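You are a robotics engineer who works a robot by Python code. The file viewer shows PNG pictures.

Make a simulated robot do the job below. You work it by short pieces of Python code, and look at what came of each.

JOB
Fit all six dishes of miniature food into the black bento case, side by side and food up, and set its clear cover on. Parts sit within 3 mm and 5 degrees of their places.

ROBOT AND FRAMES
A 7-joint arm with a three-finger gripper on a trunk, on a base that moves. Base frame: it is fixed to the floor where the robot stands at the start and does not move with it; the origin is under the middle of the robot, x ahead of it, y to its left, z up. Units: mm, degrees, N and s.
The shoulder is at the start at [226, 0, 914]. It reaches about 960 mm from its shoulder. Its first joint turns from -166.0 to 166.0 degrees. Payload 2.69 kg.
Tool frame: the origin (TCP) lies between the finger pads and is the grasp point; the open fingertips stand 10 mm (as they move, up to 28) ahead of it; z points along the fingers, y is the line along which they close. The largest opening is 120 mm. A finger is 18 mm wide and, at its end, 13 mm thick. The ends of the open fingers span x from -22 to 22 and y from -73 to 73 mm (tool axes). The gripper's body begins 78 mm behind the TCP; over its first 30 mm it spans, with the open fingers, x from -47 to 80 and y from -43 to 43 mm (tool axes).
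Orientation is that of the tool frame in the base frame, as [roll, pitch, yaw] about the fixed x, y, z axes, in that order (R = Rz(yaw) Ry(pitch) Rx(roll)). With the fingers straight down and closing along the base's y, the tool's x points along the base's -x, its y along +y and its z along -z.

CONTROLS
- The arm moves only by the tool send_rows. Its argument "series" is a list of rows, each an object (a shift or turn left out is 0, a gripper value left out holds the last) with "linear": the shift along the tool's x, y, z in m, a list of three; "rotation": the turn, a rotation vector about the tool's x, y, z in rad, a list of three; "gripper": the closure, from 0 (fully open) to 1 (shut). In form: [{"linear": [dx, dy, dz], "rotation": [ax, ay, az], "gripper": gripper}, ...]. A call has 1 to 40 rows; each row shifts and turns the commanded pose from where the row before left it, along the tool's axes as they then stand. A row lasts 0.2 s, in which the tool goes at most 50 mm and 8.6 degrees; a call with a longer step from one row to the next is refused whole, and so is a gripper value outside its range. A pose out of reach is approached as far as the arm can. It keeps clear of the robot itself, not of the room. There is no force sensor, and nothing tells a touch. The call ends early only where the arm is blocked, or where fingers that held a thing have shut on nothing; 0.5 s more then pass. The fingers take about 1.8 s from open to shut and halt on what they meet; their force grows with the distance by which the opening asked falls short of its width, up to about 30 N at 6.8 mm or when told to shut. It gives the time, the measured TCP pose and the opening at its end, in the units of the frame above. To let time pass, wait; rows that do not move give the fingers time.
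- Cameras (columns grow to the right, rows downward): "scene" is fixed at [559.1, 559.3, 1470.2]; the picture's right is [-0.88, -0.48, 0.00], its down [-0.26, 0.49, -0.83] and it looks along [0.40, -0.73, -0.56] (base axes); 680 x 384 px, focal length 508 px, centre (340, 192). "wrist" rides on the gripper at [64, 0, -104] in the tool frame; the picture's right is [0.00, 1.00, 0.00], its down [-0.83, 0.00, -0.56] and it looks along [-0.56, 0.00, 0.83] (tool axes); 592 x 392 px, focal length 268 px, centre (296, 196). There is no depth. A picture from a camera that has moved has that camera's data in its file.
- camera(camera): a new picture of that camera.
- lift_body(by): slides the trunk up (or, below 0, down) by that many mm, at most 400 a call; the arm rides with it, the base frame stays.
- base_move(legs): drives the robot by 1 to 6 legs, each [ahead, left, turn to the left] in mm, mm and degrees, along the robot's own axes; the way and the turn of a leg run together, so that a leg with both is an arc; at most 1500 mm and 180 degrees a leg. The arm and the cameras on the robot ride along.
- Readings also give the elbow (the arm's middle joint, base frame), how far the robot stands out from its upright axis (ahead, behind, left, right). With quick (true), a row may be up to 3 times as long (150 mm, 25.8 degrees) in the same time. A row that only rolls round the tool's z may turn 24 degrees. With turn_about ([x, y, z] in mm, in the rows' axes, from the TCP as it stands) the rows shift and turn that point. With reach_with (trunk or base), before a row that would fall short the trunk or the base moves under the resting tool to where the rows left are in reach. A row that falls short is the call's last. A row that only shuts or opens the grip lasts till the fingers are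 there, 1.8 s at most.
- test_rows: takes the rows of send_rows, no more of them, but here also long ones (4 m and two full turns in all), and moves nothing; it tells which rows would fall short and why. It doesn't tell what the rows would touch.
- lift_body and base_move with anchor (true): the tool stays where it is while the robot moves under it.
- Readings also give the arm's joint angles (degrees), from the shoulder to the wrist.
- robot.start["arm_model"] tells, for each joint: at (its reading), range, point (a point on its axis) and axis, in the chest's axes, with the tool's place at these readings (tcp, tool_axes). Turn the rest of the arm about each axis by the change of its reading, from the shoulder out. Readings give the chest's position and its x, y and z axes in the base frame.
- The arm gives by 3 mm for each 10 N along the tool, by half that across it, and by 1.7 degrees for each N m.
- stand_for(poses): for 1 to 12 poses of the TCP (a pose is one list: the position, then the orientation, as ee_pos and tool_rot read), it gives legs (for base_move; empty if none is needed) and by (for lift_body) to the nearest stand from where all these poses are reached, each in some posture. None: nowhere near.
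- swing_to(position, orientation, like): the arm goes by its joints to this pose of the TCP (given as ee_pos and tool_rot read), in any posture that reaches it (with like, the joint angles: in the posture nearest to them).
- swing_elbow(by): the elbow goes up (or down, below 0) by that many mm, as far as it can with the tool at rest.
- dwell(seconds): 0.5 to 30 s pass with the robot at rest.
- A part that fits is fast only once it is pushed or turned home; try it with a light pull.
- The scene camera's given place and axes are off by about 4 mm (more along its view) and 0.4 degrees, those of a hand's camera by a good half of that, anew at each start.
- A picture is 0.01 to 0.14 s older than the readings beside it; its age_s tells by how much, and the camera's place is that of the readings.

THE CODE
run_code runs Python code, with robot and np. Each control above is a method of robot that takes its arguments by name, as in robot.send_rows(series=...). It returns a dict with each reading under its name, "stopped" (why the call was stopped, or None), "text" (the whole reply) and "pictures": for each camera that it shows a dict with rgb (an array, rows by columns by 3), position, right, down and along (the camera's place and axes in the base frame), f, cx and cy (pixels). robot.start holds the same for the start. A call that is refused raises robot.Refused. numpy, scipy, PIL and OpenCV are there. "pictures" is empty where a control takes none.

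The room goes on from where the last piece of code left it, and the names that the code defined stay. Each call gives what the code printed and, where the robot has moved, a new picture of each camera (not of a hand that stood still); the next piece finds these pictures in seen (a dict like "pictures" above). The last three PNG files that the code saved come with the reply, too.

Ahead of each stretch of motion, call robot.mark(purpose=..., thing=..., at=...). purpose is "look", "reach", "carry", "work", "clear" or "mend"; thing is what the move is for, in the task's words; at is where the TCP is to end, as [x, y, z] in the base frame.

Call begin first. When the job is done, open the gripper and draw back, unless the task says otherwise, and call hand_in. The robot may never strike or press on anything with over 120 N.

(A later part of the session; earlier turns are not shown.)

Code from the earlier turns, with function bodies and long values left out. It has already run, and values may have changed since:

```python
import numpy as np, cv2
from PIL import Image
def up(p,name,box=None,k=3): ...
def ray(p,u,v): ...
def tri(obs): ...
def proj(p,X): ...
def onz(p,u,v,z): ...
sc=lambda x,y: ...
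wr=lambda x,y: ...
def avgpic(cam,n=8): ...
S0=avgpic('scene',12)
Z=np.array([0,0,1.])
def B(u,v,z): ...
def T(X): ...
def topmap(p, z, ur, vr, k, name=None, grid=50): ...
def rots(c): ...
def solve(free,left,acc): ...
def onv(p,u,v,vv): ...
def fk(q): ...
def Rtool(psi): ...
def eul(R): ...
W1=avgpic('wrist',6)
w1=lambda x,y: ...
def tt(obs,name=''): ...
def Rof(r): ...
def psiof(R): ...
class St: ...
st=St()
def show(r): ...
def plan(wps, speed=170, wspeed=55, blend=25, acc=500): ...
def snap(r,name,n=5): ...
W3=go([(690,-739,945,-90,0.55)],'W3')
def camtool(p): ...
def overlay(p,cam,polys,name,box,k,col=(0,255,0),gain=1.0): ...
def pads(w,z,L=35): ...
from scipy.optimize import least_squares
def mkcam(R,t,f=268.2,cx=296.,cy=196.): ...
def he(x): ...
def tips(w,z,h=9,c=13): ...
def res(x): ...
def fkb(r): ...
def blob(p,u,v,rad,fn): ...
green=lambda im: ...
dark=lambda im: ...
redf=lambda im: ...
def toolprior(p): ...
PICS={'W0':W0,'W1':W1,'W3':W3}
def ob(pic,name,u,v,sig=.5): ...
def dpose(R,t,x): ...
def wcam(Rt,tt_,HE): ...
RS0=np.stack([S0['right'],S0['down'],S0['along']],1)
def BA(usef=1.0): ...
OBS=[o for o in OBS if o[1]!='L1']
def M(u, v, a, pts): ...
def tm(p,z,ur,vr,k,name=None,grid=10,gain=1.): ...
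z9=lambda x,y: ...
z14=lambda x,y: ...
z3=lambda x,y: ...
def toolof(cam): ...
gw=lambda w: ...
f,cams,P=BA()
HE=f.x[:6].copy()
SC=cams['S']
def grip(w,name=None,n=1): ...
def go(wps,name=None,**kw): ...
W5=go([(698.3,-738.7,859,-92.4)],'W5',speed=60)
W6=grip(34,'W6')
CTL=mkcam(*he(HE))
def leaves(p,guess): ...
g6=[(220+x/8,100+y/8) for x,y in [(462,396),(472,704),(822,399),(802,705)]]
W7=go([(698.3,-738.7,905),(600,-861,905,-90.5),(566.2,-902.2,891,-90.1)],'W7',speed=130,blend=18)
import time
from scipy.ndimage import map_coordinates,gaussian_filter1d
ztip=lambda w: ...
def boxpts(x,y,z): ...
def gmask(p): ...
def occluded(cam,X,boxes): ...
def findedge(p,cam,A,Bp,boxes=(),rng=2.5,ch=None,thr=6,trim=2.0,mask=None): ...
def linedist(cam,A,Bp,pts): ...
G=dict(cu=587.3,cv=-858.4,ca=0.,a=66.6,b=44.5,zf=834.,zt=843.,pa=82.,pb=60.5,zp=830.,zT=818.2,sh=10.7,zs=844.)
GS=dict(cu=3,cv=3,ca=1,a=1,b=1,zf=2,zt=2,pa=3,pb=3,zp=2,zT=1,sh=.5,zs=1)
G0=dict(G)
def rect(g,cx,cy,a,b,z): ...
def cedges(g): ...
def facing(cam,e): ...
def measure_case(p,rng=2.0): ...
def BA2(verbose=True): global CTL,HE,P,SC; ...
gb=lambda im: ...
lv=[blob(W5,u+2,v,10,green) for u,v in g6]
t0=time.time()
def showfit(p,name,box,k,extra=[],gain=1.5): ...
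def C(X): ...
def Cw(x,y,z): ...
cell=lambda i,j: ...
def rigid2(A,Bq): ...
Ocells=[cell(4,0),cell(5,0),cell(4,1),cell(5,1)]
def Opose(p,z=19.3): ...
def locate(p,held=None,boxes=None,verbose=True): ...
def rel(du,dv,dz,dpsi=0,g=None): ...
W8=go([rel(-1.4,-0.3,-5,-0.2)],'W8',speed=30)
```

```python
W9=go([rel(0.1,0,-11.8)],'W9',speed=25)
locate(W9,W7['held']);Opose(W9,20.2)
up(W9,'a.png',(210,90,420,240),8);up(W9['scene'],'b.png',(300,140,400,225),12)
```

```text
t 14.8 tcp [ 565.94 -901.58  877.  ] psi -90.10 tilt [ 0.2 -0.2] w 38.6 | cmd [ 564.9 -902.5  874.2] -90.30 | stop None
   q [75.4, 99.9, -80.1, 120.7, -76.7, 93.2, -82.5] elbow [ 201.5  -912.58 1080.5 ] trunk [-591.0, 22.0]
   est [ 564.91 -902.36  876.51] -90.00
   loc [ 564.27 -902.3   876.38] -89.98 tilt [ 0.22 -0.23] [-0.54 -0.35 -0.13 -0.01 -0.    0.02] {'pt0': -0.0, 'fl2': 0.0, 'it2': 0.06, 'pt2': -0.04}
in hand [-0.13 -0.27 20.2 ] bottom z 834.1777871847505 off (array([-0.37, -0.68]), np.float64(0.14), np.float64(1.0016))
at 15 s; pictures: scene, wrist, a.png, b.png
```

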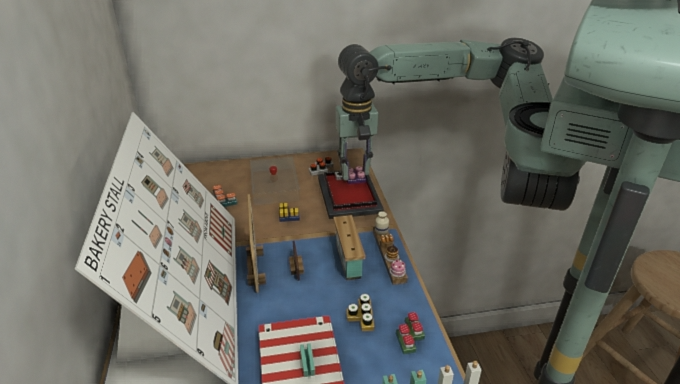

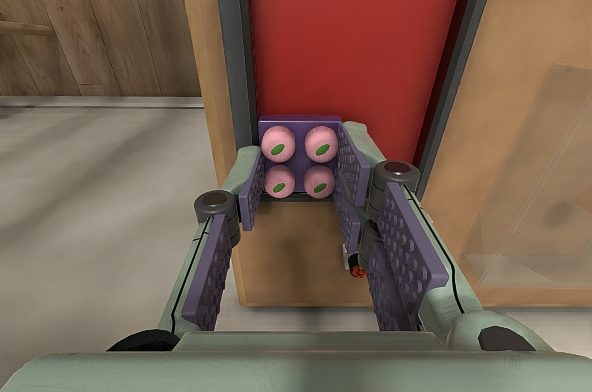

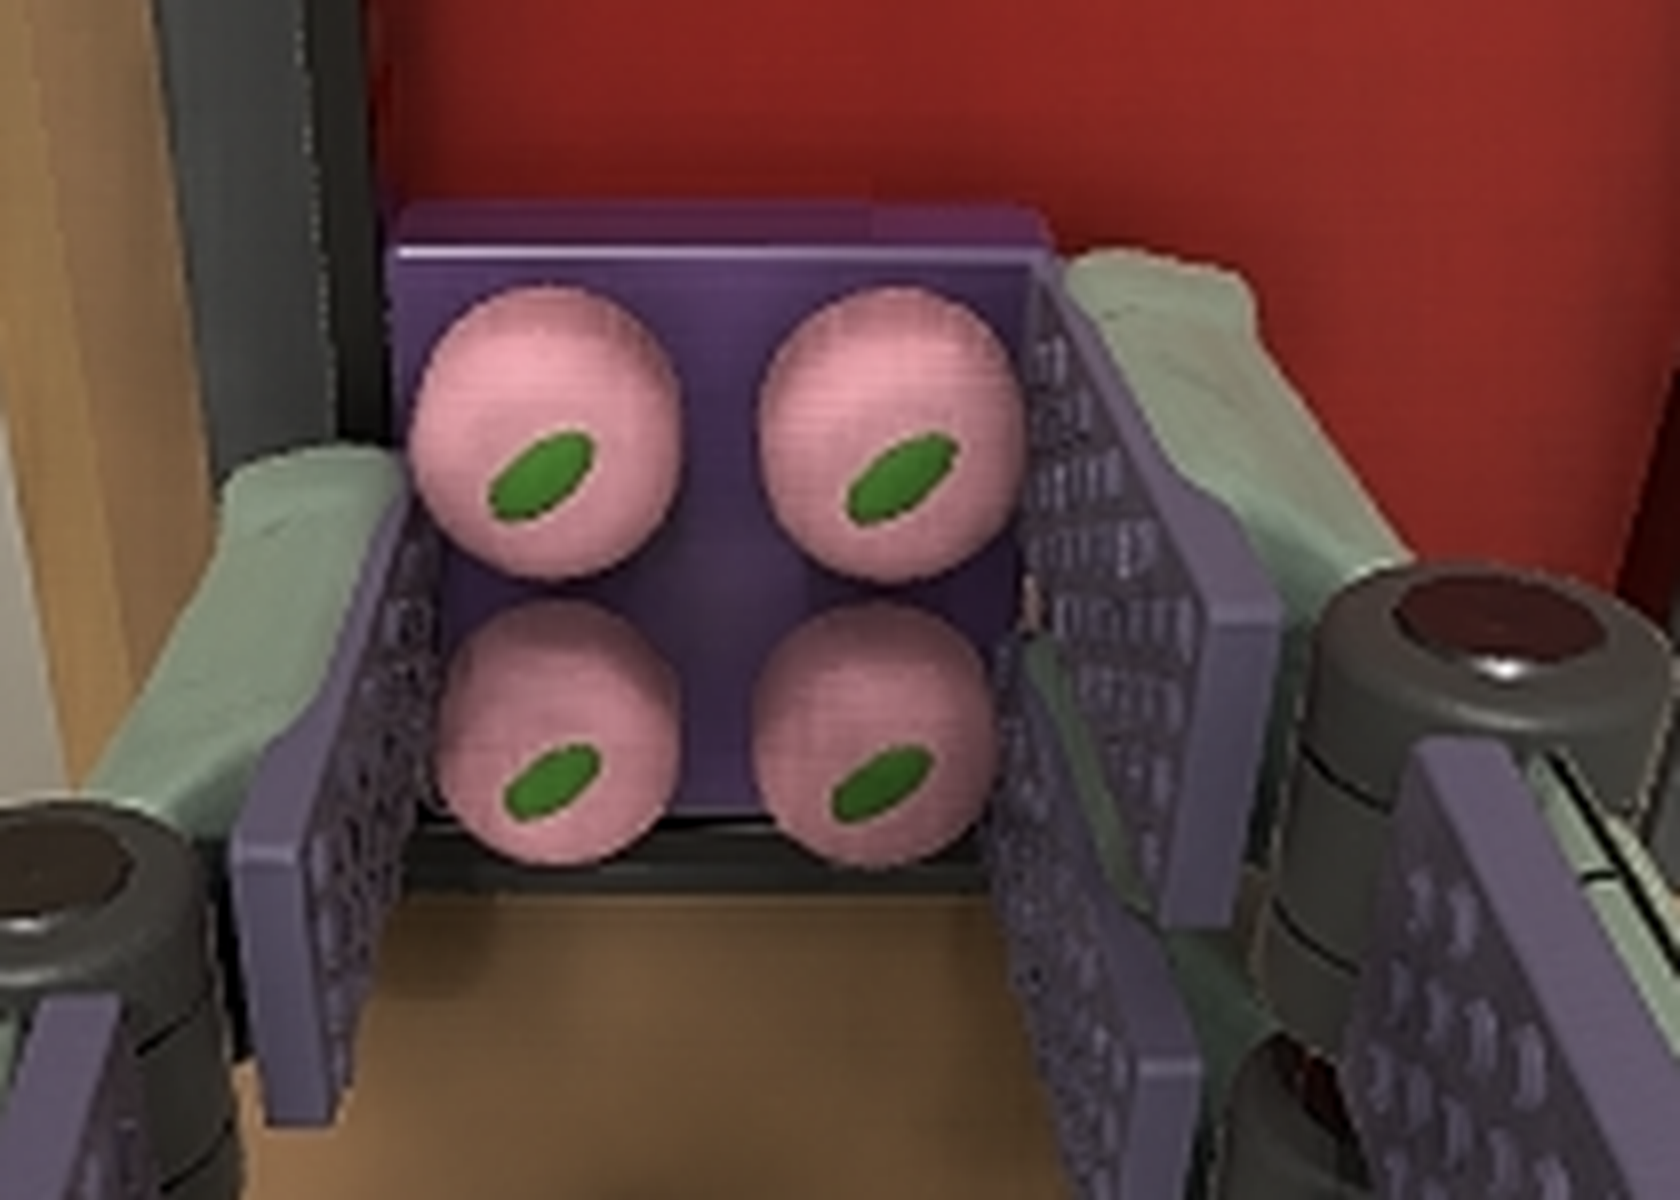

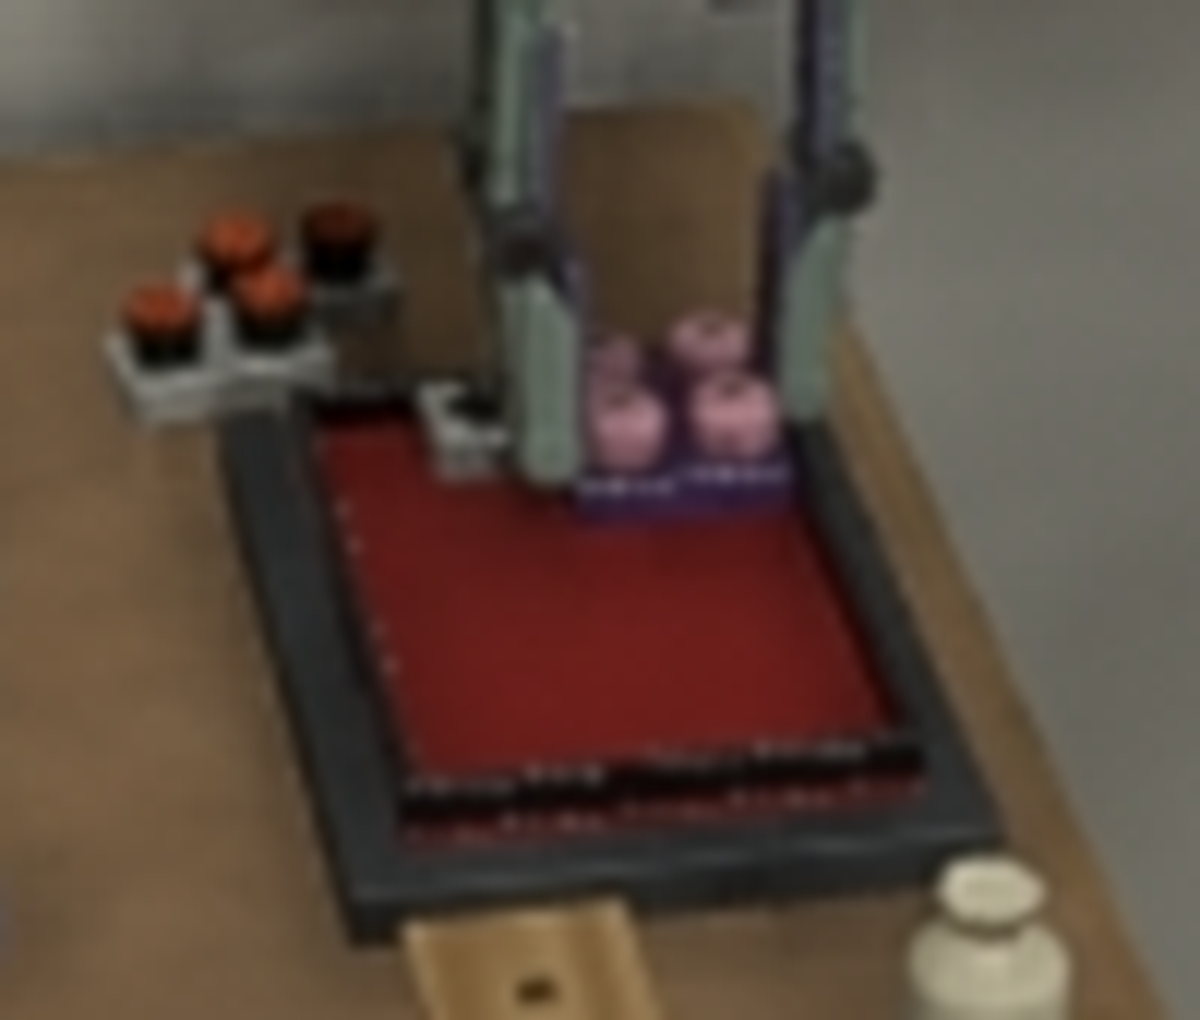

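```python
fl=lambda *a:[float(x) for x in B(*a)]
robot.mark(purpose='clear',thing='purple square dish of miniature food',at=fl(565,-902,876))
W10=grip(46,'W10')
robot.mark(purpose='reach',thing='yellow T-shaped dish of miniature food',at=fl(632,-497,859))
c=T(st.p)
W11=go([(c[0],c[1],938),(628,-520,938,-10,gw(70)),(631.9,-496.9,882,-7.3,gw(70))],'W11',speed=200,blend=30)
locate(W10,W7['held']);Opose(W10,20.6)
up(W11,'a.png',None,3);up(W11,'b.png',(200,90,400,220),8)
```

```text
t 15.6 tcp [ 563.97 -902.43  875.9 ] psi -90.10 tilt [ 0.2 -0.2] w 45.5 | cmd [ 564.9 -902.5  874.2] -90.30 | stop None
   q [75.4, 99.8, -80.2, 120.5, -76.8, 93.2, -82.6] elbow [ 203.09 -915.54 1082.7 ] trunk [-591.0, 22.0]
t 19.1 tcp [ 631.9  -498.19  883.  ] psi -7.40 tilt [0.31 0.06] w 69.6 | cmd [ 631.9 -496.9  882. ] -7.30 | stop None
   q [17.7, 105.6, -76.8, 135.5, -70.0, 87.7, -92.5] elbow [ 533.6  -848.88 1118.9 ] trunk [-591.0, 22.0]
   est [ 631.31 -497.57  882.03] -7.32
   loc [ 564.06 -903.29  876.39] -90.01 tilt [ 0.2  -0.22] [ 0.56  0.36  0.41  0.01 -0.02  0.02] {'pt0': -0.01, 'fl2': -0.01, 'it2': 0.01, 'pt2': -0.07}
in hand [ 0.08 -0.06 20.6 ] bottom z 833.7948865256253 off (array([ 0.42, -0.69]), np.float64(0.03), np.float64(1.0025))
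at 19 s; pictures: scene, wrist, a.png, b.png
```

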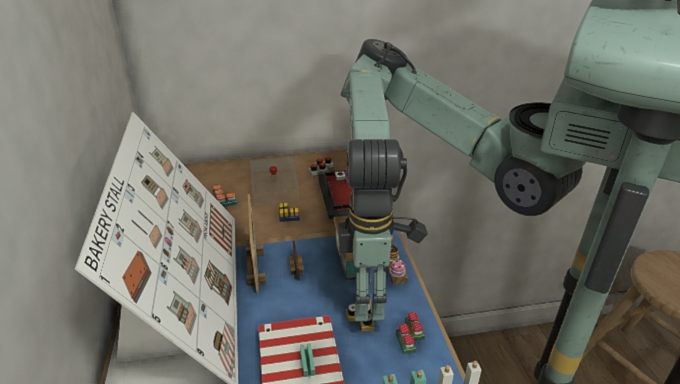

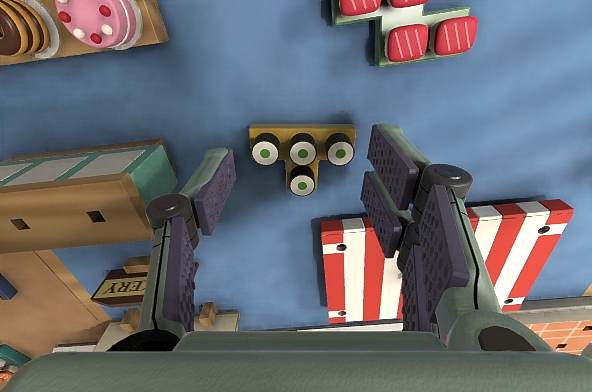

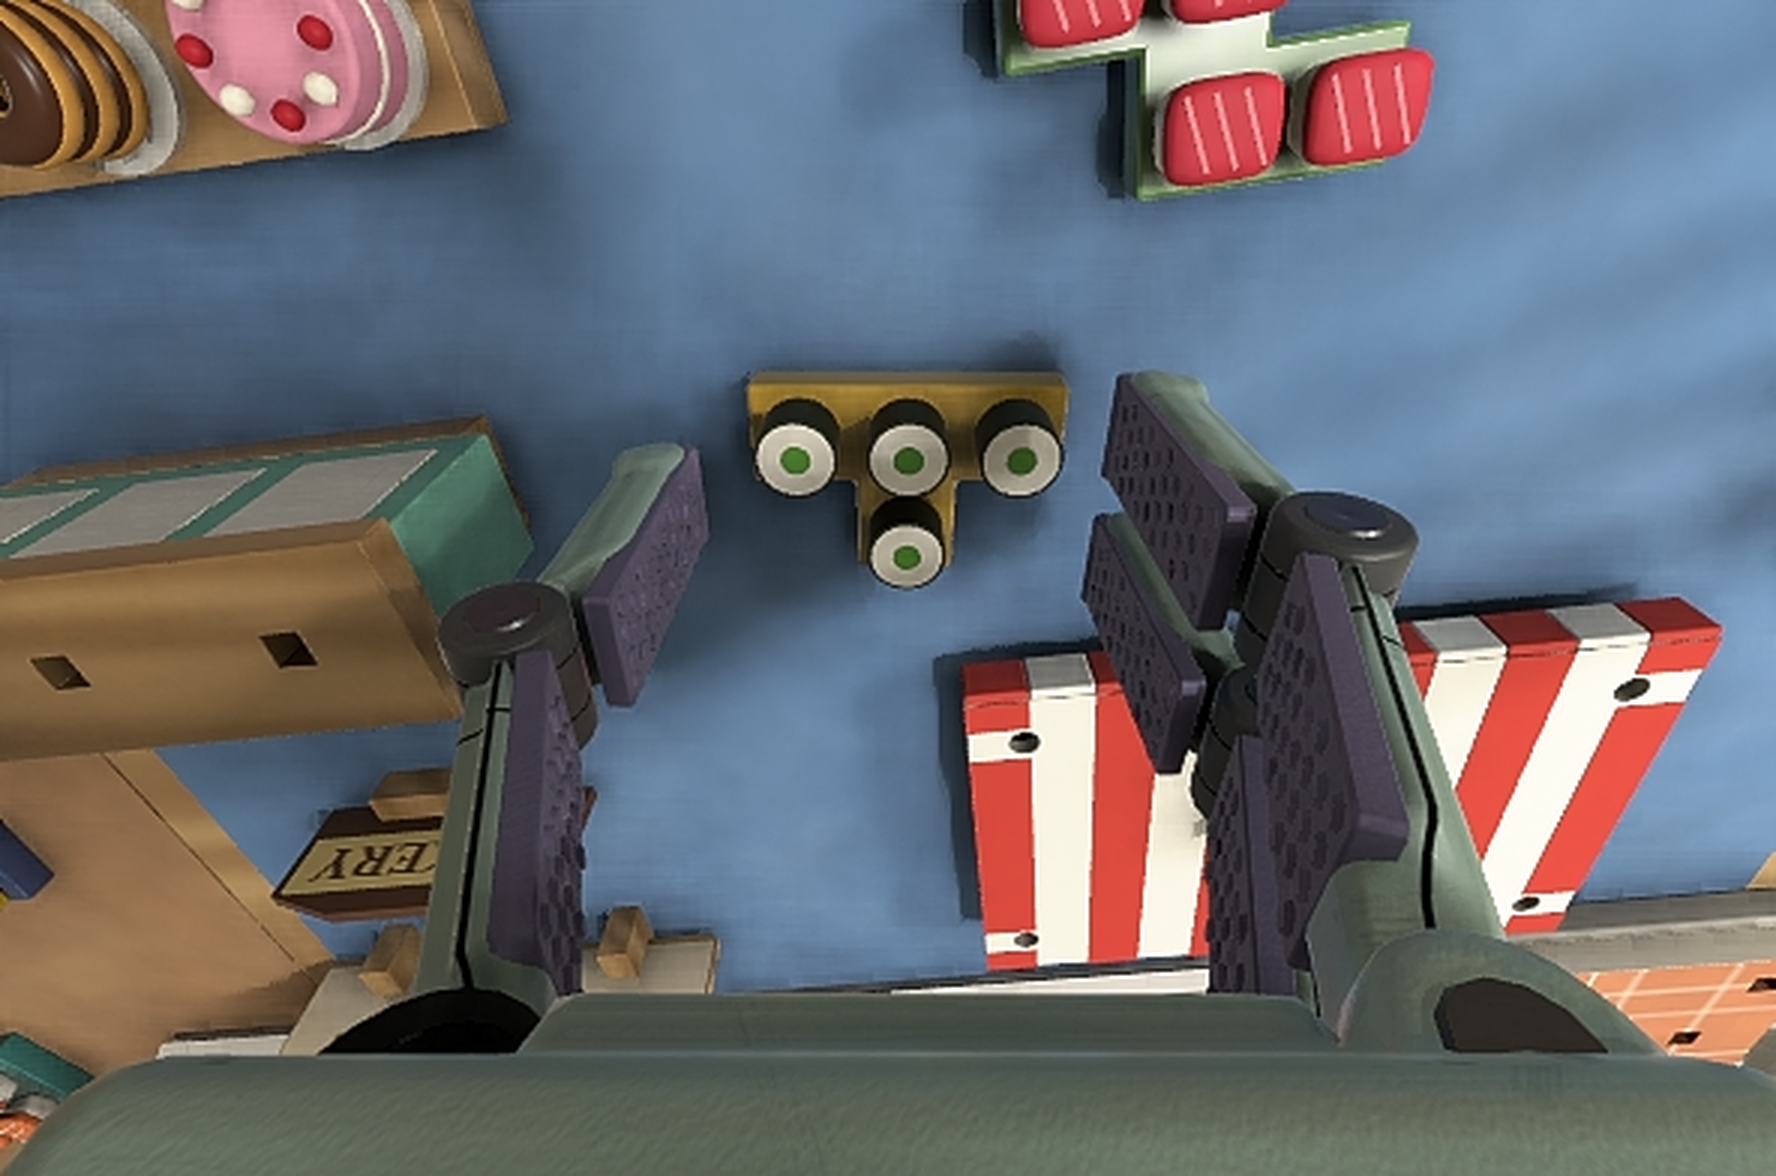

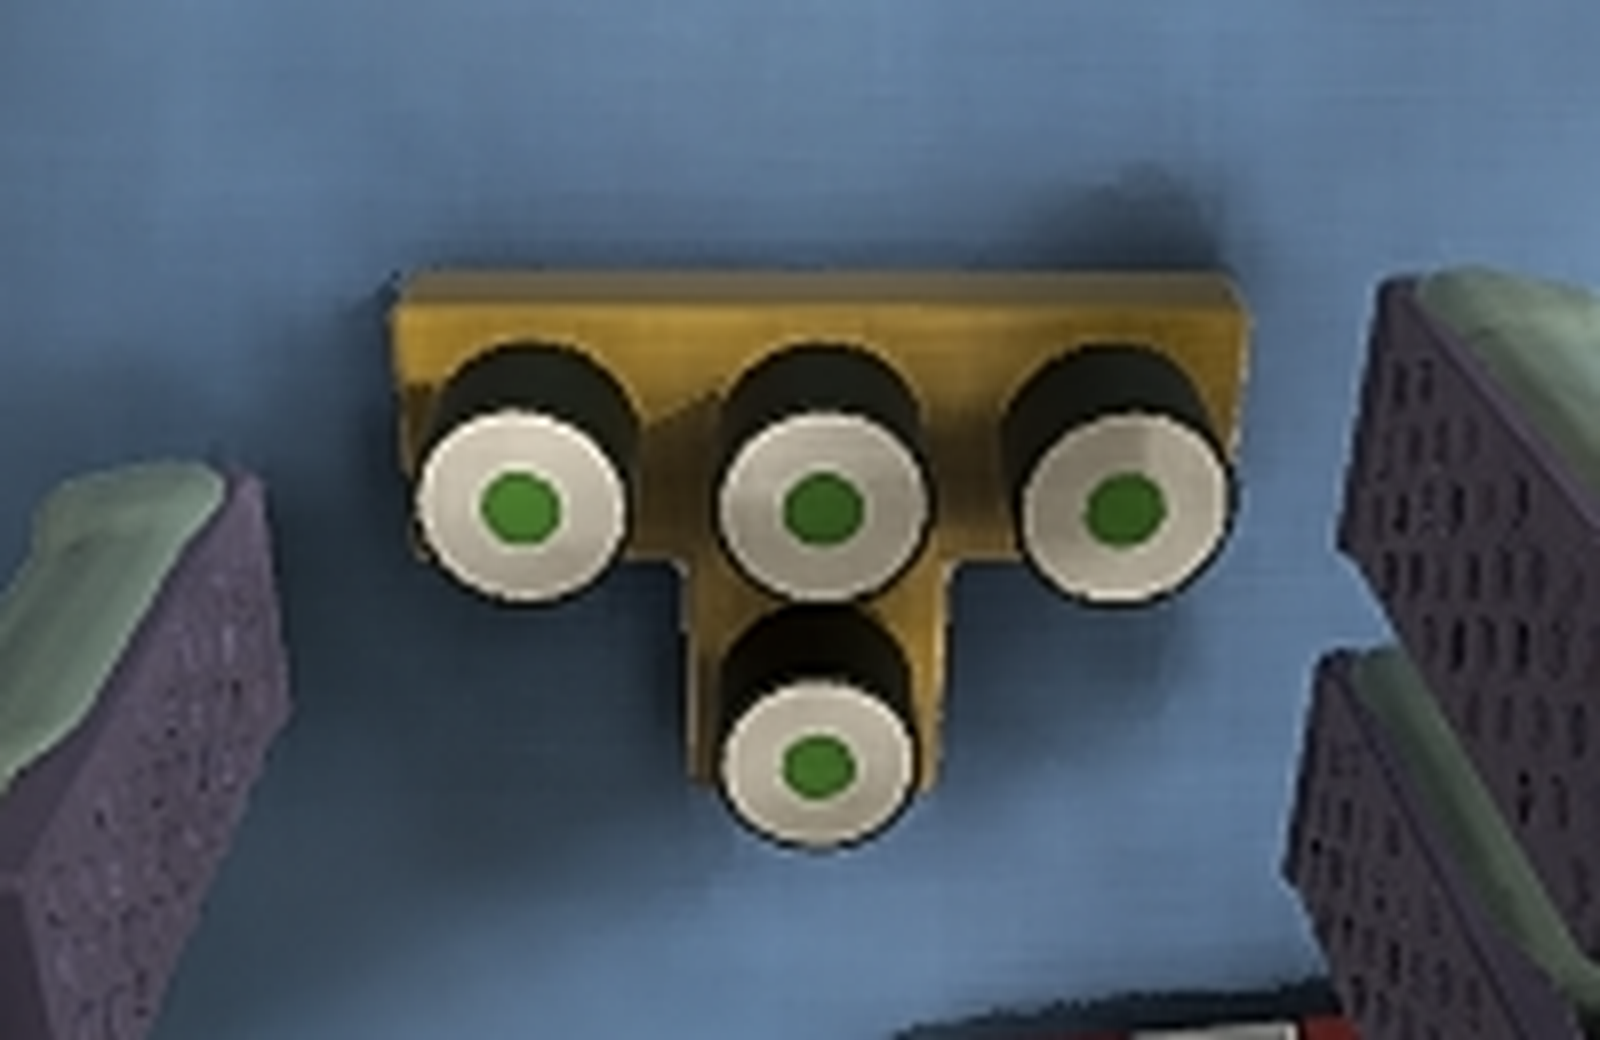

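```python
gsat=lambda im:im[...,1]-.5*(im[...,0]+im[...,2])
PICS['W11']=W11
gT=[(795/3,460/3),(909/3,461/3),(1022/3,461/3),(907/3,558/3)]
lv=[blob(W11,u,v,8,gsat) for u,v in gT]
ob('W11','T1',*lv[0],.15);ob('W11','T4',*lv[3],.15);ob('W11','h3',288/3,650/3);ob('W11','h2',61/3,672/3);ob('W11','aw',1024/3,742/3)
PICS['W9']=W9
BA2()
def inhand(px,model,z0):
    # planar pose (tool frame) of points with known layout; returns x,y,z,angle
    model=np.array(model,float)
    def pts(x):
        c,s_=np.cos(np.radians(x[3])),np.sin(np.radians(x[3]))
        return np.c_[x[0]+c*model[:,0]-s_*model[:,1],x[1]+s_*model[:,0]+c*model[:,1],np.full(len(model),x[2])]
    f=least_squares(lambda x:(proj(CTL,pts(x))-px).ravel(),[0,0,z0,0]);return f.x,np.abs(f.fun).max()
Tm=[(0,-22),(0,0),(0,22),(-22,0)]
print(inhand(lv,Tm,42),T(P['T1']),T(P['T4']))
Rt,tp=toolof(W11['cam']);print([Rt.T@(P[n]-tp) for n in('T1','T4')])
a=tm(W11,839,(545,605),(-480,-400),12);b=tm(W11,828.5,(545,605),(-480,-400),12)
Image.fromarray(np.vstack([a,b])).save('a.png')
```

```text
HE [ 0.64 -2.42  1.98  0.01  0.3  -0.13 10.08 27.43  8.89 12.81] [0.2  0.23 0.41 0.07 0.06 0.06] cost 48.24286301733981
{'cu': (587.36, 0.28), 'cv': (-858.8, 0.43), 'ca': (-0.33, 0.08), 'a': (66.62, 0.17), 'b': (44.56, 0.11), 'zf': (834.36, 0.48), 'zt': (843.72, 0.47), 'pa': (82.08, 0.3), 'pb': (60.25, 0.15), 'zp': (829.82, 0.51), 'zT': (818.74, 0.57), 'sh': (10.2, 0.18), 'zs': (844.21, 0.59)}
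W0 [ 394.2  -304.46 1064.63] -38.90 [-0.05 -0.04  0.08 -0.01 -0.01 -0.01] {}
W1 [ 535.98 -739.1  1065.43] -39.02 [-0.33  0.25  0.4   0.02  0.01 -0.01] {'it0': 0.05, 'pb0': 0.03, 'sb0': -0.15, 'fl1': 0.22, 'it1': -0.16, 'st1': 0.01, 'fl2': 0.26, 'it2': -0.19, 'pt2': -0.08, 'st2': -0.02, 'it3': -0.07, 'pb3': 0.01, 'sb3': 0.12}
W3 [ 688.87 -739.21  944.18] -89.81 [ 0.43 -0.44  0.07 -0.    0.02  0.06] {'fl0': -0.02, 'it0': -0.02, 'pt0': 0.01, 'it2': -0.07, 'pb2': -0.1, 'it3': 0.03, 'pb3': 0.06}
W4 [ 699.91 -738.32  876.92] -92.03 [ 0.23  0.39 -0.14 -0.01 -0.02 -0.01] {'fl0': -0.06, 'it0': -0.03, 'pt0': 0.11, 'pb2': 0.08, 'it3': 0.06, 'pb3': 0.0}
W5 [ 698.44 -738.53  860.04] -92.04 [-0.06  0.16  0.07  0.02  0.   -0.06] {'fl0': -0.02, 'it0': 0.06, 'pt0': -0.07, 'pb2': -0.0, 'it3': -0.04, 'pb3': -0.07}
W7 [ 566.44 -901.38  892.73] -89.96 [ 0.15  0.51 -0.27  0.01 -0.    0.01] {'pt0': 0.03, 'fl2': -0.02, 'it2': 0.04, 'pt2': -0.02}
W11 [ 630.84 -498.09  881.83] -7.32 [-0.04 -0.71 -0.21 -0.01  0.   -0.  ] {}
W9 [ 564.53 -902.35  876.36] -89.99 [-0.3  -0.24 -0.15 -0.01  0.    0.01] {'pt0': -0.01, 'fl2': -0.01, 'it2': 0.03, 'pt2': -0.01}
(array([-1.04,  1.77, 41.82,  0.12]), np.float64(0.04846699438729729)) [ 629.35 -518.23  840.14] [ 654.07 -499.27  840.  ]
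[array([ -0.93, -20.23,  41.66]), array([-23.04,   1.72,  41.92])]
at 19 s; pictures: a.png
```

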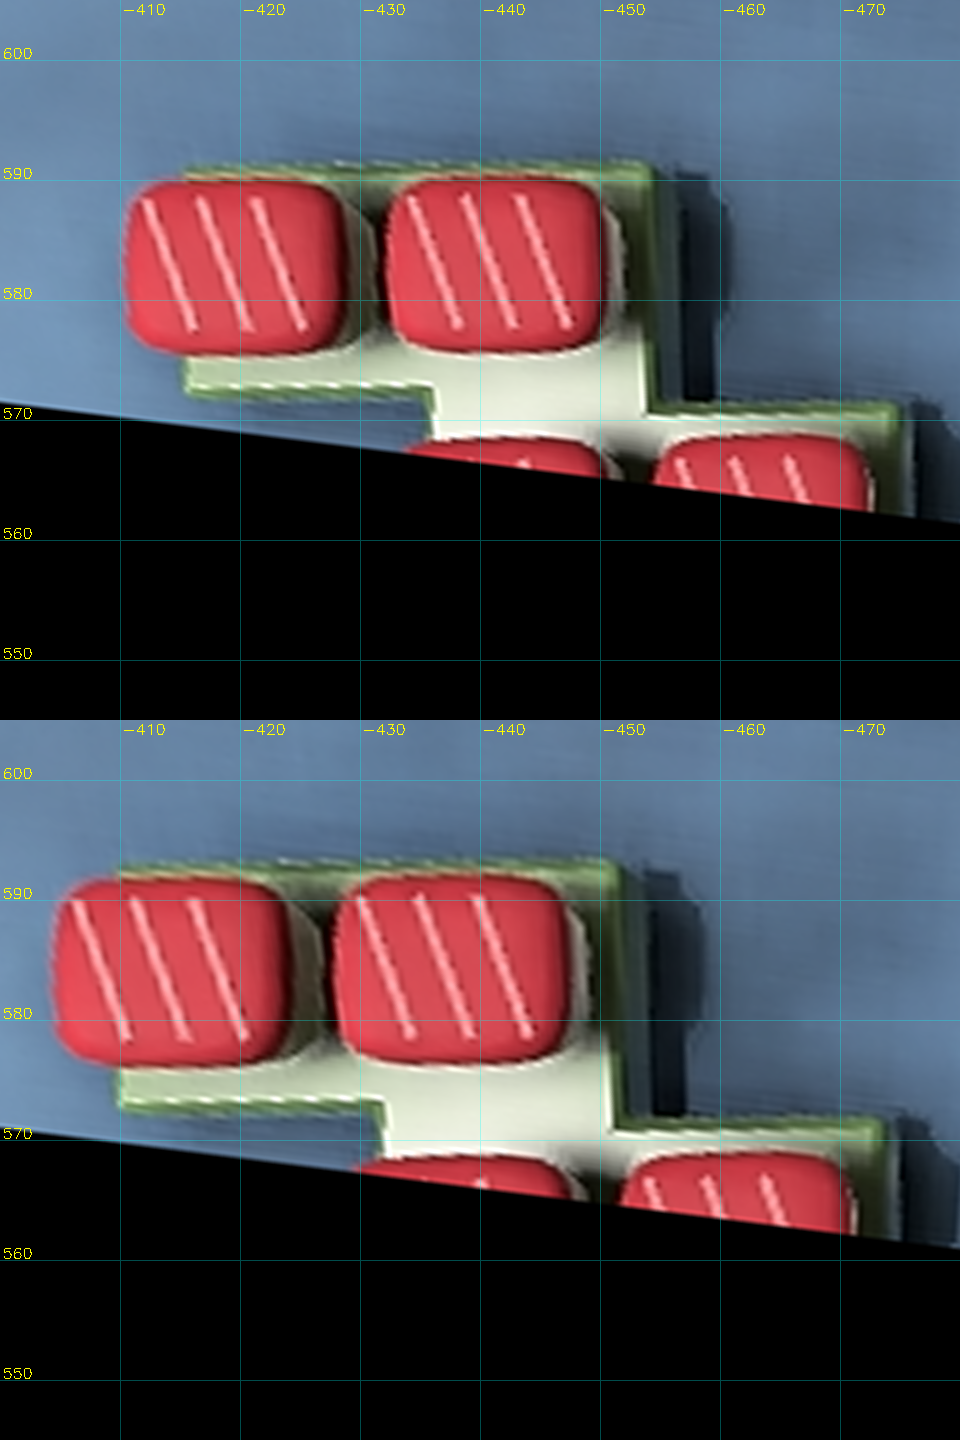

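```python
def relt(dx,dy,dz,dpsi=0,g=None):
    d=T(Rtool(st.psi)@np.array([dx,dy,dz]));return rel(d[0],d[1],d[2],dpsi,g)
W12=go([relt(-1.0,1.45,12),relt(-1.0,1.45,23.5)],'W12',speed=60)
def dots(p,guess,model,z0,rad=9,fn=gsat):
    m=np.array(model,float);g=proj(CTL,np.c_[m+guess,np.full(len(m),z0)])
    return inhand([blob(p,u,v,rad,fn) for u,v in g],model,z0)
x,e=dots(W12,(0,0),Tm,19);print(x,e)
if abs(x[0])<1 and abs(x[1])<1.5 and 17<x[2]<20.5:
    W13=grip(54,'W13');print(dots(W13,(0,0),Tm,19))
    up(W13,'b.png',(200,90,400,220),8)
```

```text
t 20.2 tcp [ 634.47 -496.29  858.2 ] psi -7.40 tilt [ 0.2  -0.03] w 69.6 | cmd [ 633.08 -495.59  858.5 ] -7.30 | stop None
   q [16.9, 104.4, -80.6, 136.2, -73.5, 86.0, -91.9] elbow [ 541.67 -846.54 1110.4 ] trunk [-591.0, 22.0]
   est [ 633.46 -496.23  858.22] -7.25
[ 0.52  0.49 18.42  0.13] 0.059333337662337726
t 21.3 tcp [ 634.68 -496.19  858.4 ] psi -7.40 tilt [ 0.2  -0.03] w 59.8 | cmd [ 633.08 -495.59  858.5 ] -7.30 | stop None
   q [17.0, 104.4, -80.6, 136.2, -73.5, 86.0, -91.9] elbow [ 541.67 -846.54 1110.4 ] trunk [-591.0, 22.0]
(array([ 0.45,  0.2 , 18.8 ,  0.02]), np.float64(0.024524486095685916))
at 21 s; pictures: scene, wrist, b.png
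```

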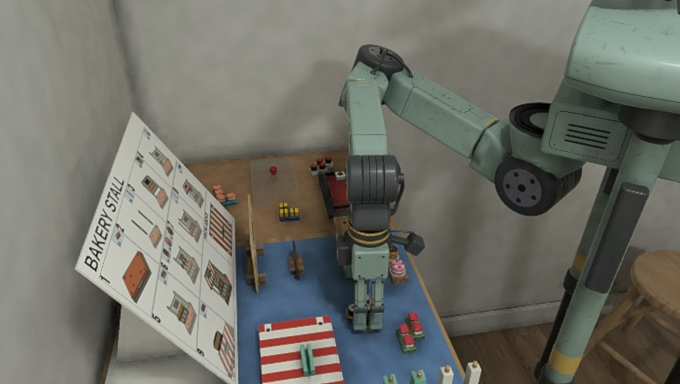

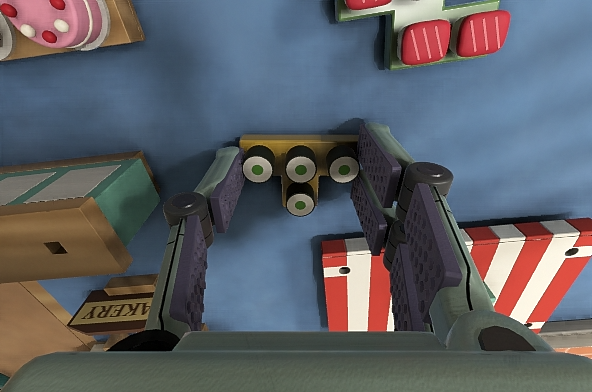

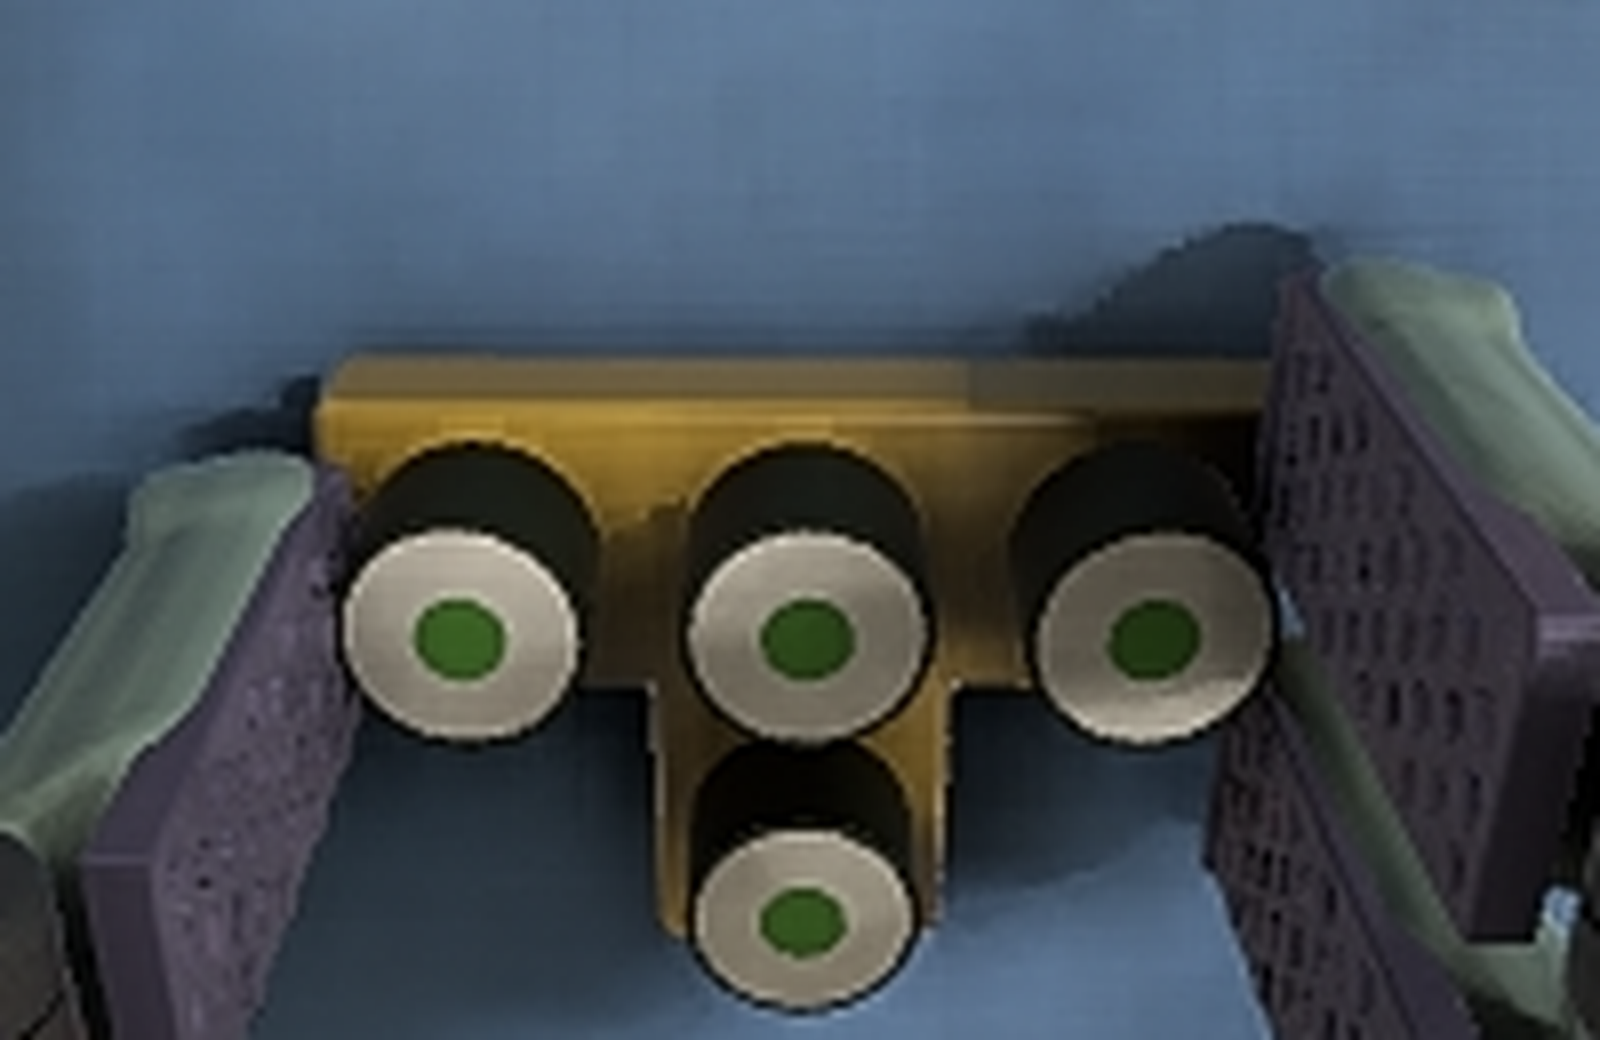

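```python
def target(xy_case,psi,hand):
    # TCP (u,v) that puts the in-hand point `hand` (tool x,y) over case point
    X=M(G['cu'],G['cv'],G['ca'],[xy_case[0],xy_case[1],0])-Rtool(psi)@np.array([hand[0],hand[1],0]);return T(X)[:2]
psi=-180+G['ca']
tu,tv=target(cell(4,3)+[0,0.1],psi,(0.45,0.2));print(tu,tv)
robot.mark(purpose='carry',thing='yellow T-shaped dish of miniature food',at=fl(tu,tv,874.5))
c=T(st.p)
W14=go([(c[0],c[1],945),(625,-740,945,-125),(tu,tv,920,psi),(tu,tv,887,psi)],'W14',speed=170,wspeed=42,blend=25)
def dishboxes(cells,off=(0,0)):
    o=[];c=(G['cu'],G['cv'],G['ca'])
    for i,j in cells:
        x,y=cell(i,j)+off;o+=[c+((x-12.5,y-12.5,830),(x+12.5,y+12.5,845.5)),c+((x-10.5,y-10.5,830),(x+10.5,y+10.5,857))]
    return o
placed=dishboxes([(4,0),(5,0),(4,1),(5,1)])
def heldhull(model,x): return [boxpts((a+x[0]-11,a+x[0]+11),(b+x[1]-11,b+x[1]+11),(x[2],x[2]+22)) for a,b in model]
def report(p,x,model,cells,h=21.4):
    locate(p,heldhull(model,x),placed)
    m=np.array(model,float);c,s_=np.cos(np.radians(x[3])),np.sin(np.radians(x[3]))
    Q=np.c_[x[0]+c*m[:,0]-s_*m[:,1],x[1]+s_*m[:,0]+c*m[:,1],np.full(len(m),x[2]+h)]
    Rt,tp=toolof(p['cam']);Xc=C(Q@Rt.T+tp)
    print('   in hand',x,'bottom z %.2f'%Xc[:,2].mean(),'off',rigid2([cell(*k) for k in cells],Xc[:,:2]))
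Tc=[(3,3),(4,3),(5,3),(4,2)]
x,e=dots(W14,(0,0),Tm,19);print(e);report(W14,x,Tm,Tc)
showfit(W14,'a.png',(80,60,480,330),4)
```

```text
619.8210821938345 -891.7823672038568
t 26.9 tcp [ 619.02 -889.74  889.8 ] psi -180.20 tilt [-0.1  0. ] w 59.8 | cmd [ 619.82 -891.78  887.  ] -180.33 | stop None
   q [66.8, 106.5, -83.3, 114.7, -72.2, 89.0, 9.9] elbow [ 258.16 -917.29 1119.8 ] trunk [-591.0, 22.0]
   est [ 618.8  -890.37  888.95] -180.14
0.12042125887819566
   loc [ 618.17 -891.06  888.04] -180.12 tilt [-0.19 -0.04] [-0.06 -0.93 -0.91 -0.15  0.09  0.02] {'fl0': 0.01, 'it0': -0.14, 'it2': -0.57, 'pb2': 0.61, 'it3': 0.03}
   in hand [ 0.33  0.24 18.95  0.06] bottom z 847.71 off (array([-0.64, -1.81]), np.float64(0.15), np.float64(1.0))
at 27 s; pictures: scene, wrist, a.png
```

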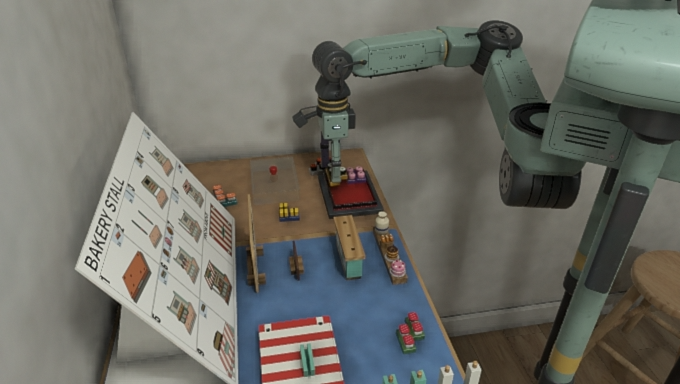

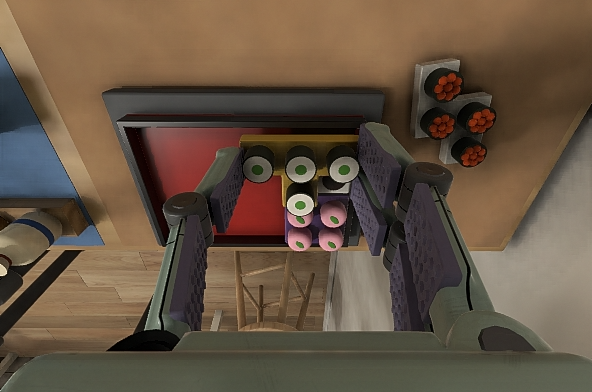

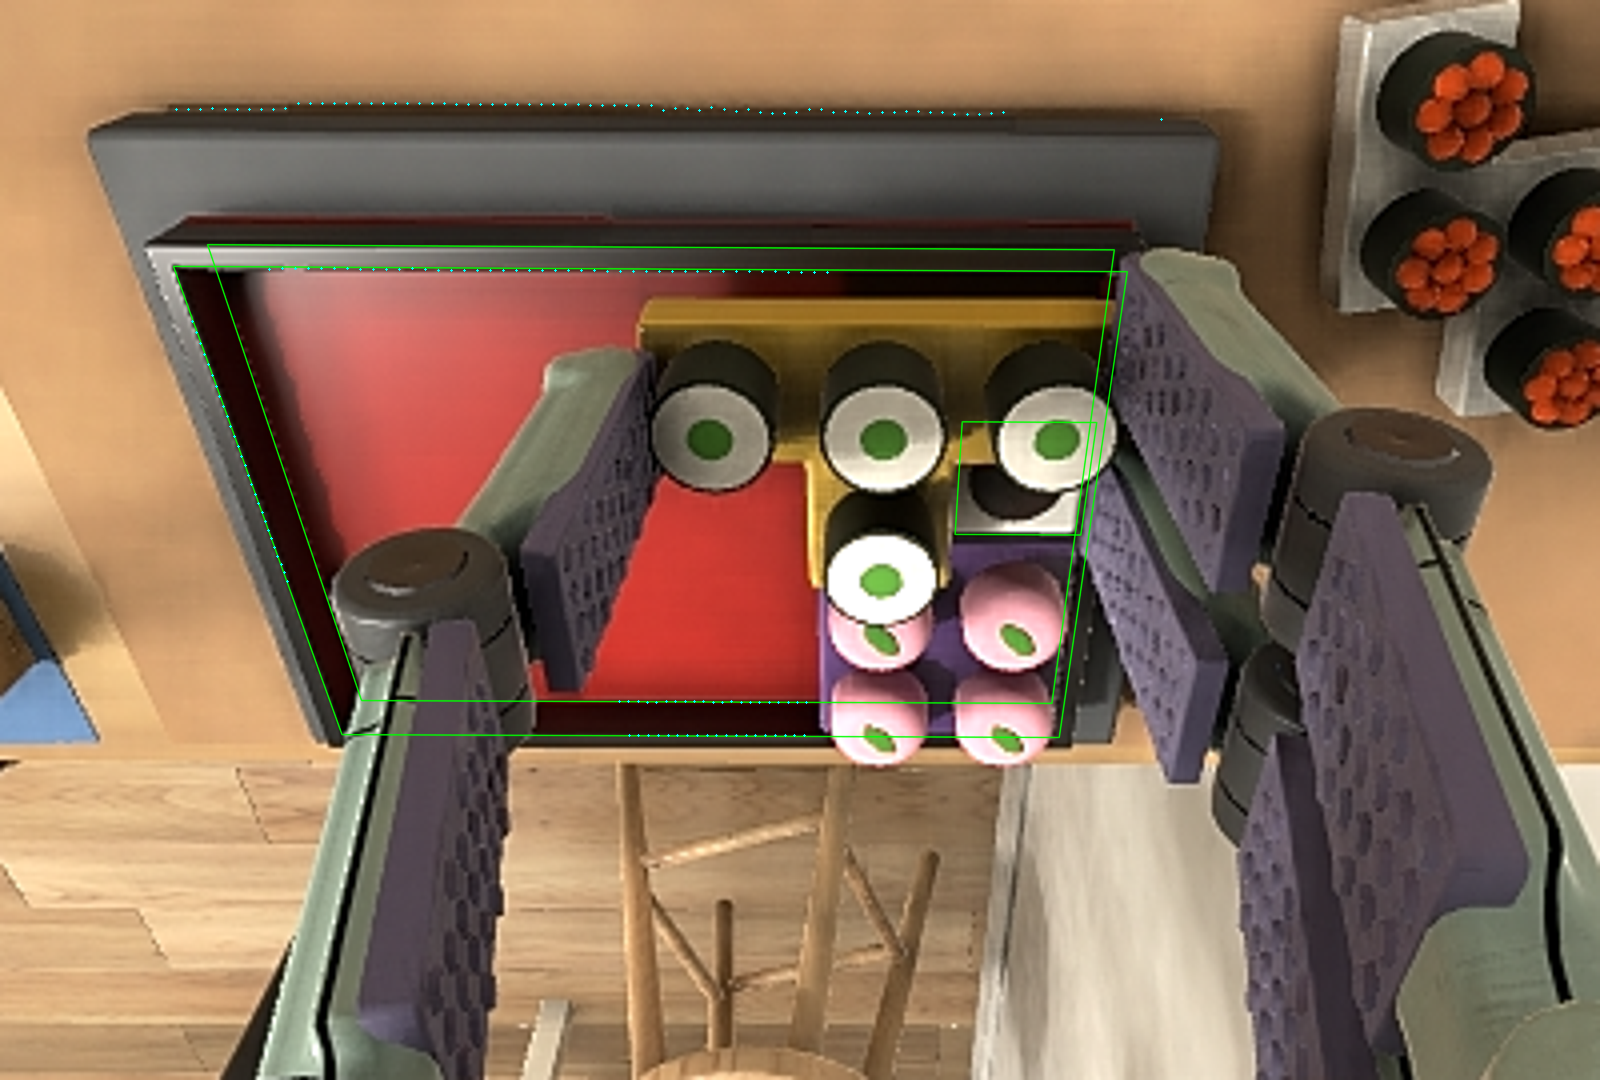

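```python
def measure_case(p,rng=2.0):
    cam=p['cam'];E=cedges(G);out=[];m=gmask(p) if 'r' in p else None
    c=(G['cu'],G['cv'],G['ca']);soy=[c+((41.5,-2.5,830),(68,24.5,846))];body=[c+((-72.5,-50.5,828),(72.5,50.5,844))];oth=list(p.get('boxes',[]))
    for i in range(4):
        i=str(i)
        if facing(cam,E['it'+i])>0: lst=[('it'+i,soy,lambda im:im[...,0])]
        elif facing(cam,E['it'+i])<-.25: lst=[('fl'+i,soy,redf),('it'+i,soy,lambda im:im[...,1])]
        else: lst=[]
        lst.append((('pb' if facing(cam,E['pt'+i])>0 else 'pt')+i,body,lambda im:im[...,0]))
        if facing(cam,E['st'+i])<0: lst.append(('st'+i,[],lambda im:im[...,1]))
        elif i!='1': lst.append(('sb'+i,[],redf))
        for k,bx,ch in lst:
            if k in p.get('skip',()): continue
            pts=findedge(p,cam,*E[k],boxes=bx+oth,rng=rng,ch=ch,mask=m,trim=2.5 if k[0]=='s' else 5,thr=10 if k[0]=='p' else 6)
            if len(pts)>=4: out.append((k,pts))
    p['em']=out;return out
def obx(p,name,X,rad,fn,sig=.2):
    u,v=proj(p['cam'],X);q=blob(p,u,v,rad,fn);ob(p['name'],name,*q,sig)
    if name not in P: P[name]=np.array(X)
    print(name,np.array(q)-[u,v],end='; ')
CM=lambda x,y,z:M(G['cu'],G['cv'],G['ca'],[x,y,z])
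W14['skip']=['pb2'];measure_case(W14,2);PICS['W14']=W14;PICS['W10']=W10
for i,j in [(4,0),(5,0),(4,1),(5,1)]:
    X=CM(*(cell(i,j)+[0,-.7]),855.3)
    obx(W10,'c%d%d'%(i,j),X,10,green,.15)
    if (i,j)!=(4,1): obx(W14,'c%d%d'%(i,j),X,7,green,.15)
BA2();measure_case(W14,1.5);BA2(False)
for n in P:
    if n[0]=='c' and len(n)==3 and n!='cv1': print(n,C(P[n])-np.r_[cell(int(n[1]),int(n[2])),0])
def rep(p,x,model,cells,h=21.4):
    m=np.array(model,float);c,s_=np.cos(np.radians(x[3])),np.sin(np.radians(x[3]))
    Q=np.c_[x[0]+c*m[:,0]-s_*m[:,1],x[1]+s_*m[:,0]+c*m[:,1],np.full(len(m),x[2]+h)]
    Rt,tp=toolof(p['cam']);Xc=C(Q@Rt.T+tp)
    print('   tool',T(tp),'in hand',x,'bottom z %.2f'%Xc[:,2].mean(),'off',rigid2([cell(*k) for k in cells],Xc[:,:2]))
rep(W14,x,Tm,Tc)
showfit(W14,'a.png',(80,60,480,270),4)
up(W14,'b.png',(400,45,510,180),10)
```

```text
c40 [-0.74  1.53]; c40 [-0.24  0.58]; c50 [-0.72  1.56]; c50 [-0.37  0.58]; c41 [-0.58  1.52]; c51 [-0.55  1.53]; c51 [-0.54  0.59]; HE [ 0.71 -2.44  1.99 -0.04  0.29 -0.11 10.09 27.47  8.9  12.81] [0.19 0.21 0.4  0.07 0.05 0.05] cost 56.03264921664665
{'cu': (587.3, 0.25), 'cv': (-858.43, 0.33), 'ca': (-0.33, 0.07), 'a': (66.58, 0.16), 'b': (44.47, 0.09), 'zf': (834.46, 0.45), 'zt': (843.81, 0.44), 'pa': (81.97, 0.23), 'pb': (60.19, 0.14), 'zp': (829.84, 0.48), 'zT': (818.8, 0.51), 'sh': (10.22, 0.18), 'zs': (844.19, 0.57)}
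W0 [ 394.22 -304.44 1064.62] -38.90 [-0.04 -0.01  0.07 -0.01 -0.01 -0.  ] {}
W1 [ 535.94 -739.03 1065.26] -39.01 [-0.41  0.28  0.23  0.02  0.02 -0.01] {'it0': 0.1, 'pb0': 0.03, 'sb0': -0.15, 'fl1': 0.21, 'it1': -0.16, 'st1': 0.02, 'fl2': 0.29, 'it2': -0.16, 'pt2': -0.05, 'st2': -0.03, 'it3': -0.1, 'pb3': 0.02, 'sb3': 0.12}
W3 [ 688.7  -739.1   944.16] -89.82 [ 0.23 -0.46  0.05 -0.    0.02  0.06] {'fl0': -0.03, 'it0': -0.0, 'pt0': 0.01, 'it2': -0.05, 'pb2': -0.09, 'it3': 0.02, 'pb3': 0.06}
W4 [ 699.78 -738.21  876.94] -92.04 [ 0.06  0.39 -0.12 -0.02 -0.02 -0.01] {'fl0': -0.07, 'it0': -0.03, 'pt0': 0.11, 'pb2': 0.07, 'it3': 0.05, 'pb3': 0.0}
W5 [ 698.32 -738.43  860.08] -92.05 [-0.22  0.17  0.11  0.02  0.01 -0.06] {'fl0': -0.03, 'it0': 0.05, 'pt0': -0.07, 'pb2': -0.02, 'it3': -0.06, 'pb3': -0.06}
W7 [ 566.31 -901.36  892.58] -89.95 [ 0.03  0.45 -0.41  0.01  0.    0.01] {'pt0': 0.03, 'fl2': -0.01, 'it2': 0.04, 'pt2': -0.01}
W11 [ 630.94 -498.03  881.88] -7.32 [-0.   -0.59 -0.15 -0.01  0.    0.  ] {}
W9 [ 564.41 -902.34  876.24] -89.99 [-0.4  -0.3  -0.27 -0.01  0.    0.01] {'pt0': -0.0, 'fl2': 0.0, 'it2': 0.02, 'pt2': 0.01}
W14 [ 618.51 -891.24  888.96] -180.18 [ 0.32 -0.86  0.01 -0.03 -0.01 -0.04] {'fl0': 0.02, 'it0': -0.05, 'it2': -0.09, 'it3': 0.04, 'pt3': -0.03}
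W10 [ 564.21 -902.86  876.24] -90.01 [ 0.41  0.79  0.25  0.01 -0.01  0.02] {'pt0': -0.01, 'fl2': -0.02, 'it2': -0.04, 'pt2': -0.03}
c40 [  0.3   -0.82 855.92]
c41 [ -1.22  -1.2  859.39]
c50 [  0.3   -0.84 855.97]
c51 [  0.27  -0.8  855.99]
Traceback (most recent call last):
  File "code26", line 30, in <module>
    if n[0]=='c' and len(n)==3 and n!='cv1': print(n,C(P[n])-np.r_[cell(int(n[1]),int(n[2])),0])
                                                                        ~~~^^^^^^
ValueError: invalid literal for int() with base 10: 'a'
at 27 s; pictures: none, as the robot has not moved
```

```python
OBS=[o for o in OBS if o[1]!='c41'];P.pop('c41')
def rep(p,x,model,cells,h=21.4):
    m=np.array(model,float);c,s_=np.cos(np.radians(x[3])),np.sin(np.radians(x[3]))
    Q=np.c_[x[0]+c*m[:,0]-s_*m[:,1],x[1]+s_*m[:,0]+c*m[:,1],np.full(len(m),x[2]+h)]
    Rt,tp=toolof(p['cam']);Xc=C(Q@Rt.T+tp)
    print('   tool',T(tp),'in hand',x,'bottom z %.2f'%Xc[:,2].mean(),'off',rigid2([cell(*k) for k in cells],Xc[:,:2]))
rep(W14,x,Tm,Tc)
showfit(W14,'a.png',(80,60,480,270),4)
up(W14,'b.png',(400,45,510,180),10)
```

```text
tool [ 618.51 -891.24  888.96] in hand [ 0.33  0.24 18.95  0.06] bottom z 848.62 off (array([-0.12, -1.29]), np.float64(0.09), np.float64(1.0))
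at 27 s; pictures: a.png, b.png
```

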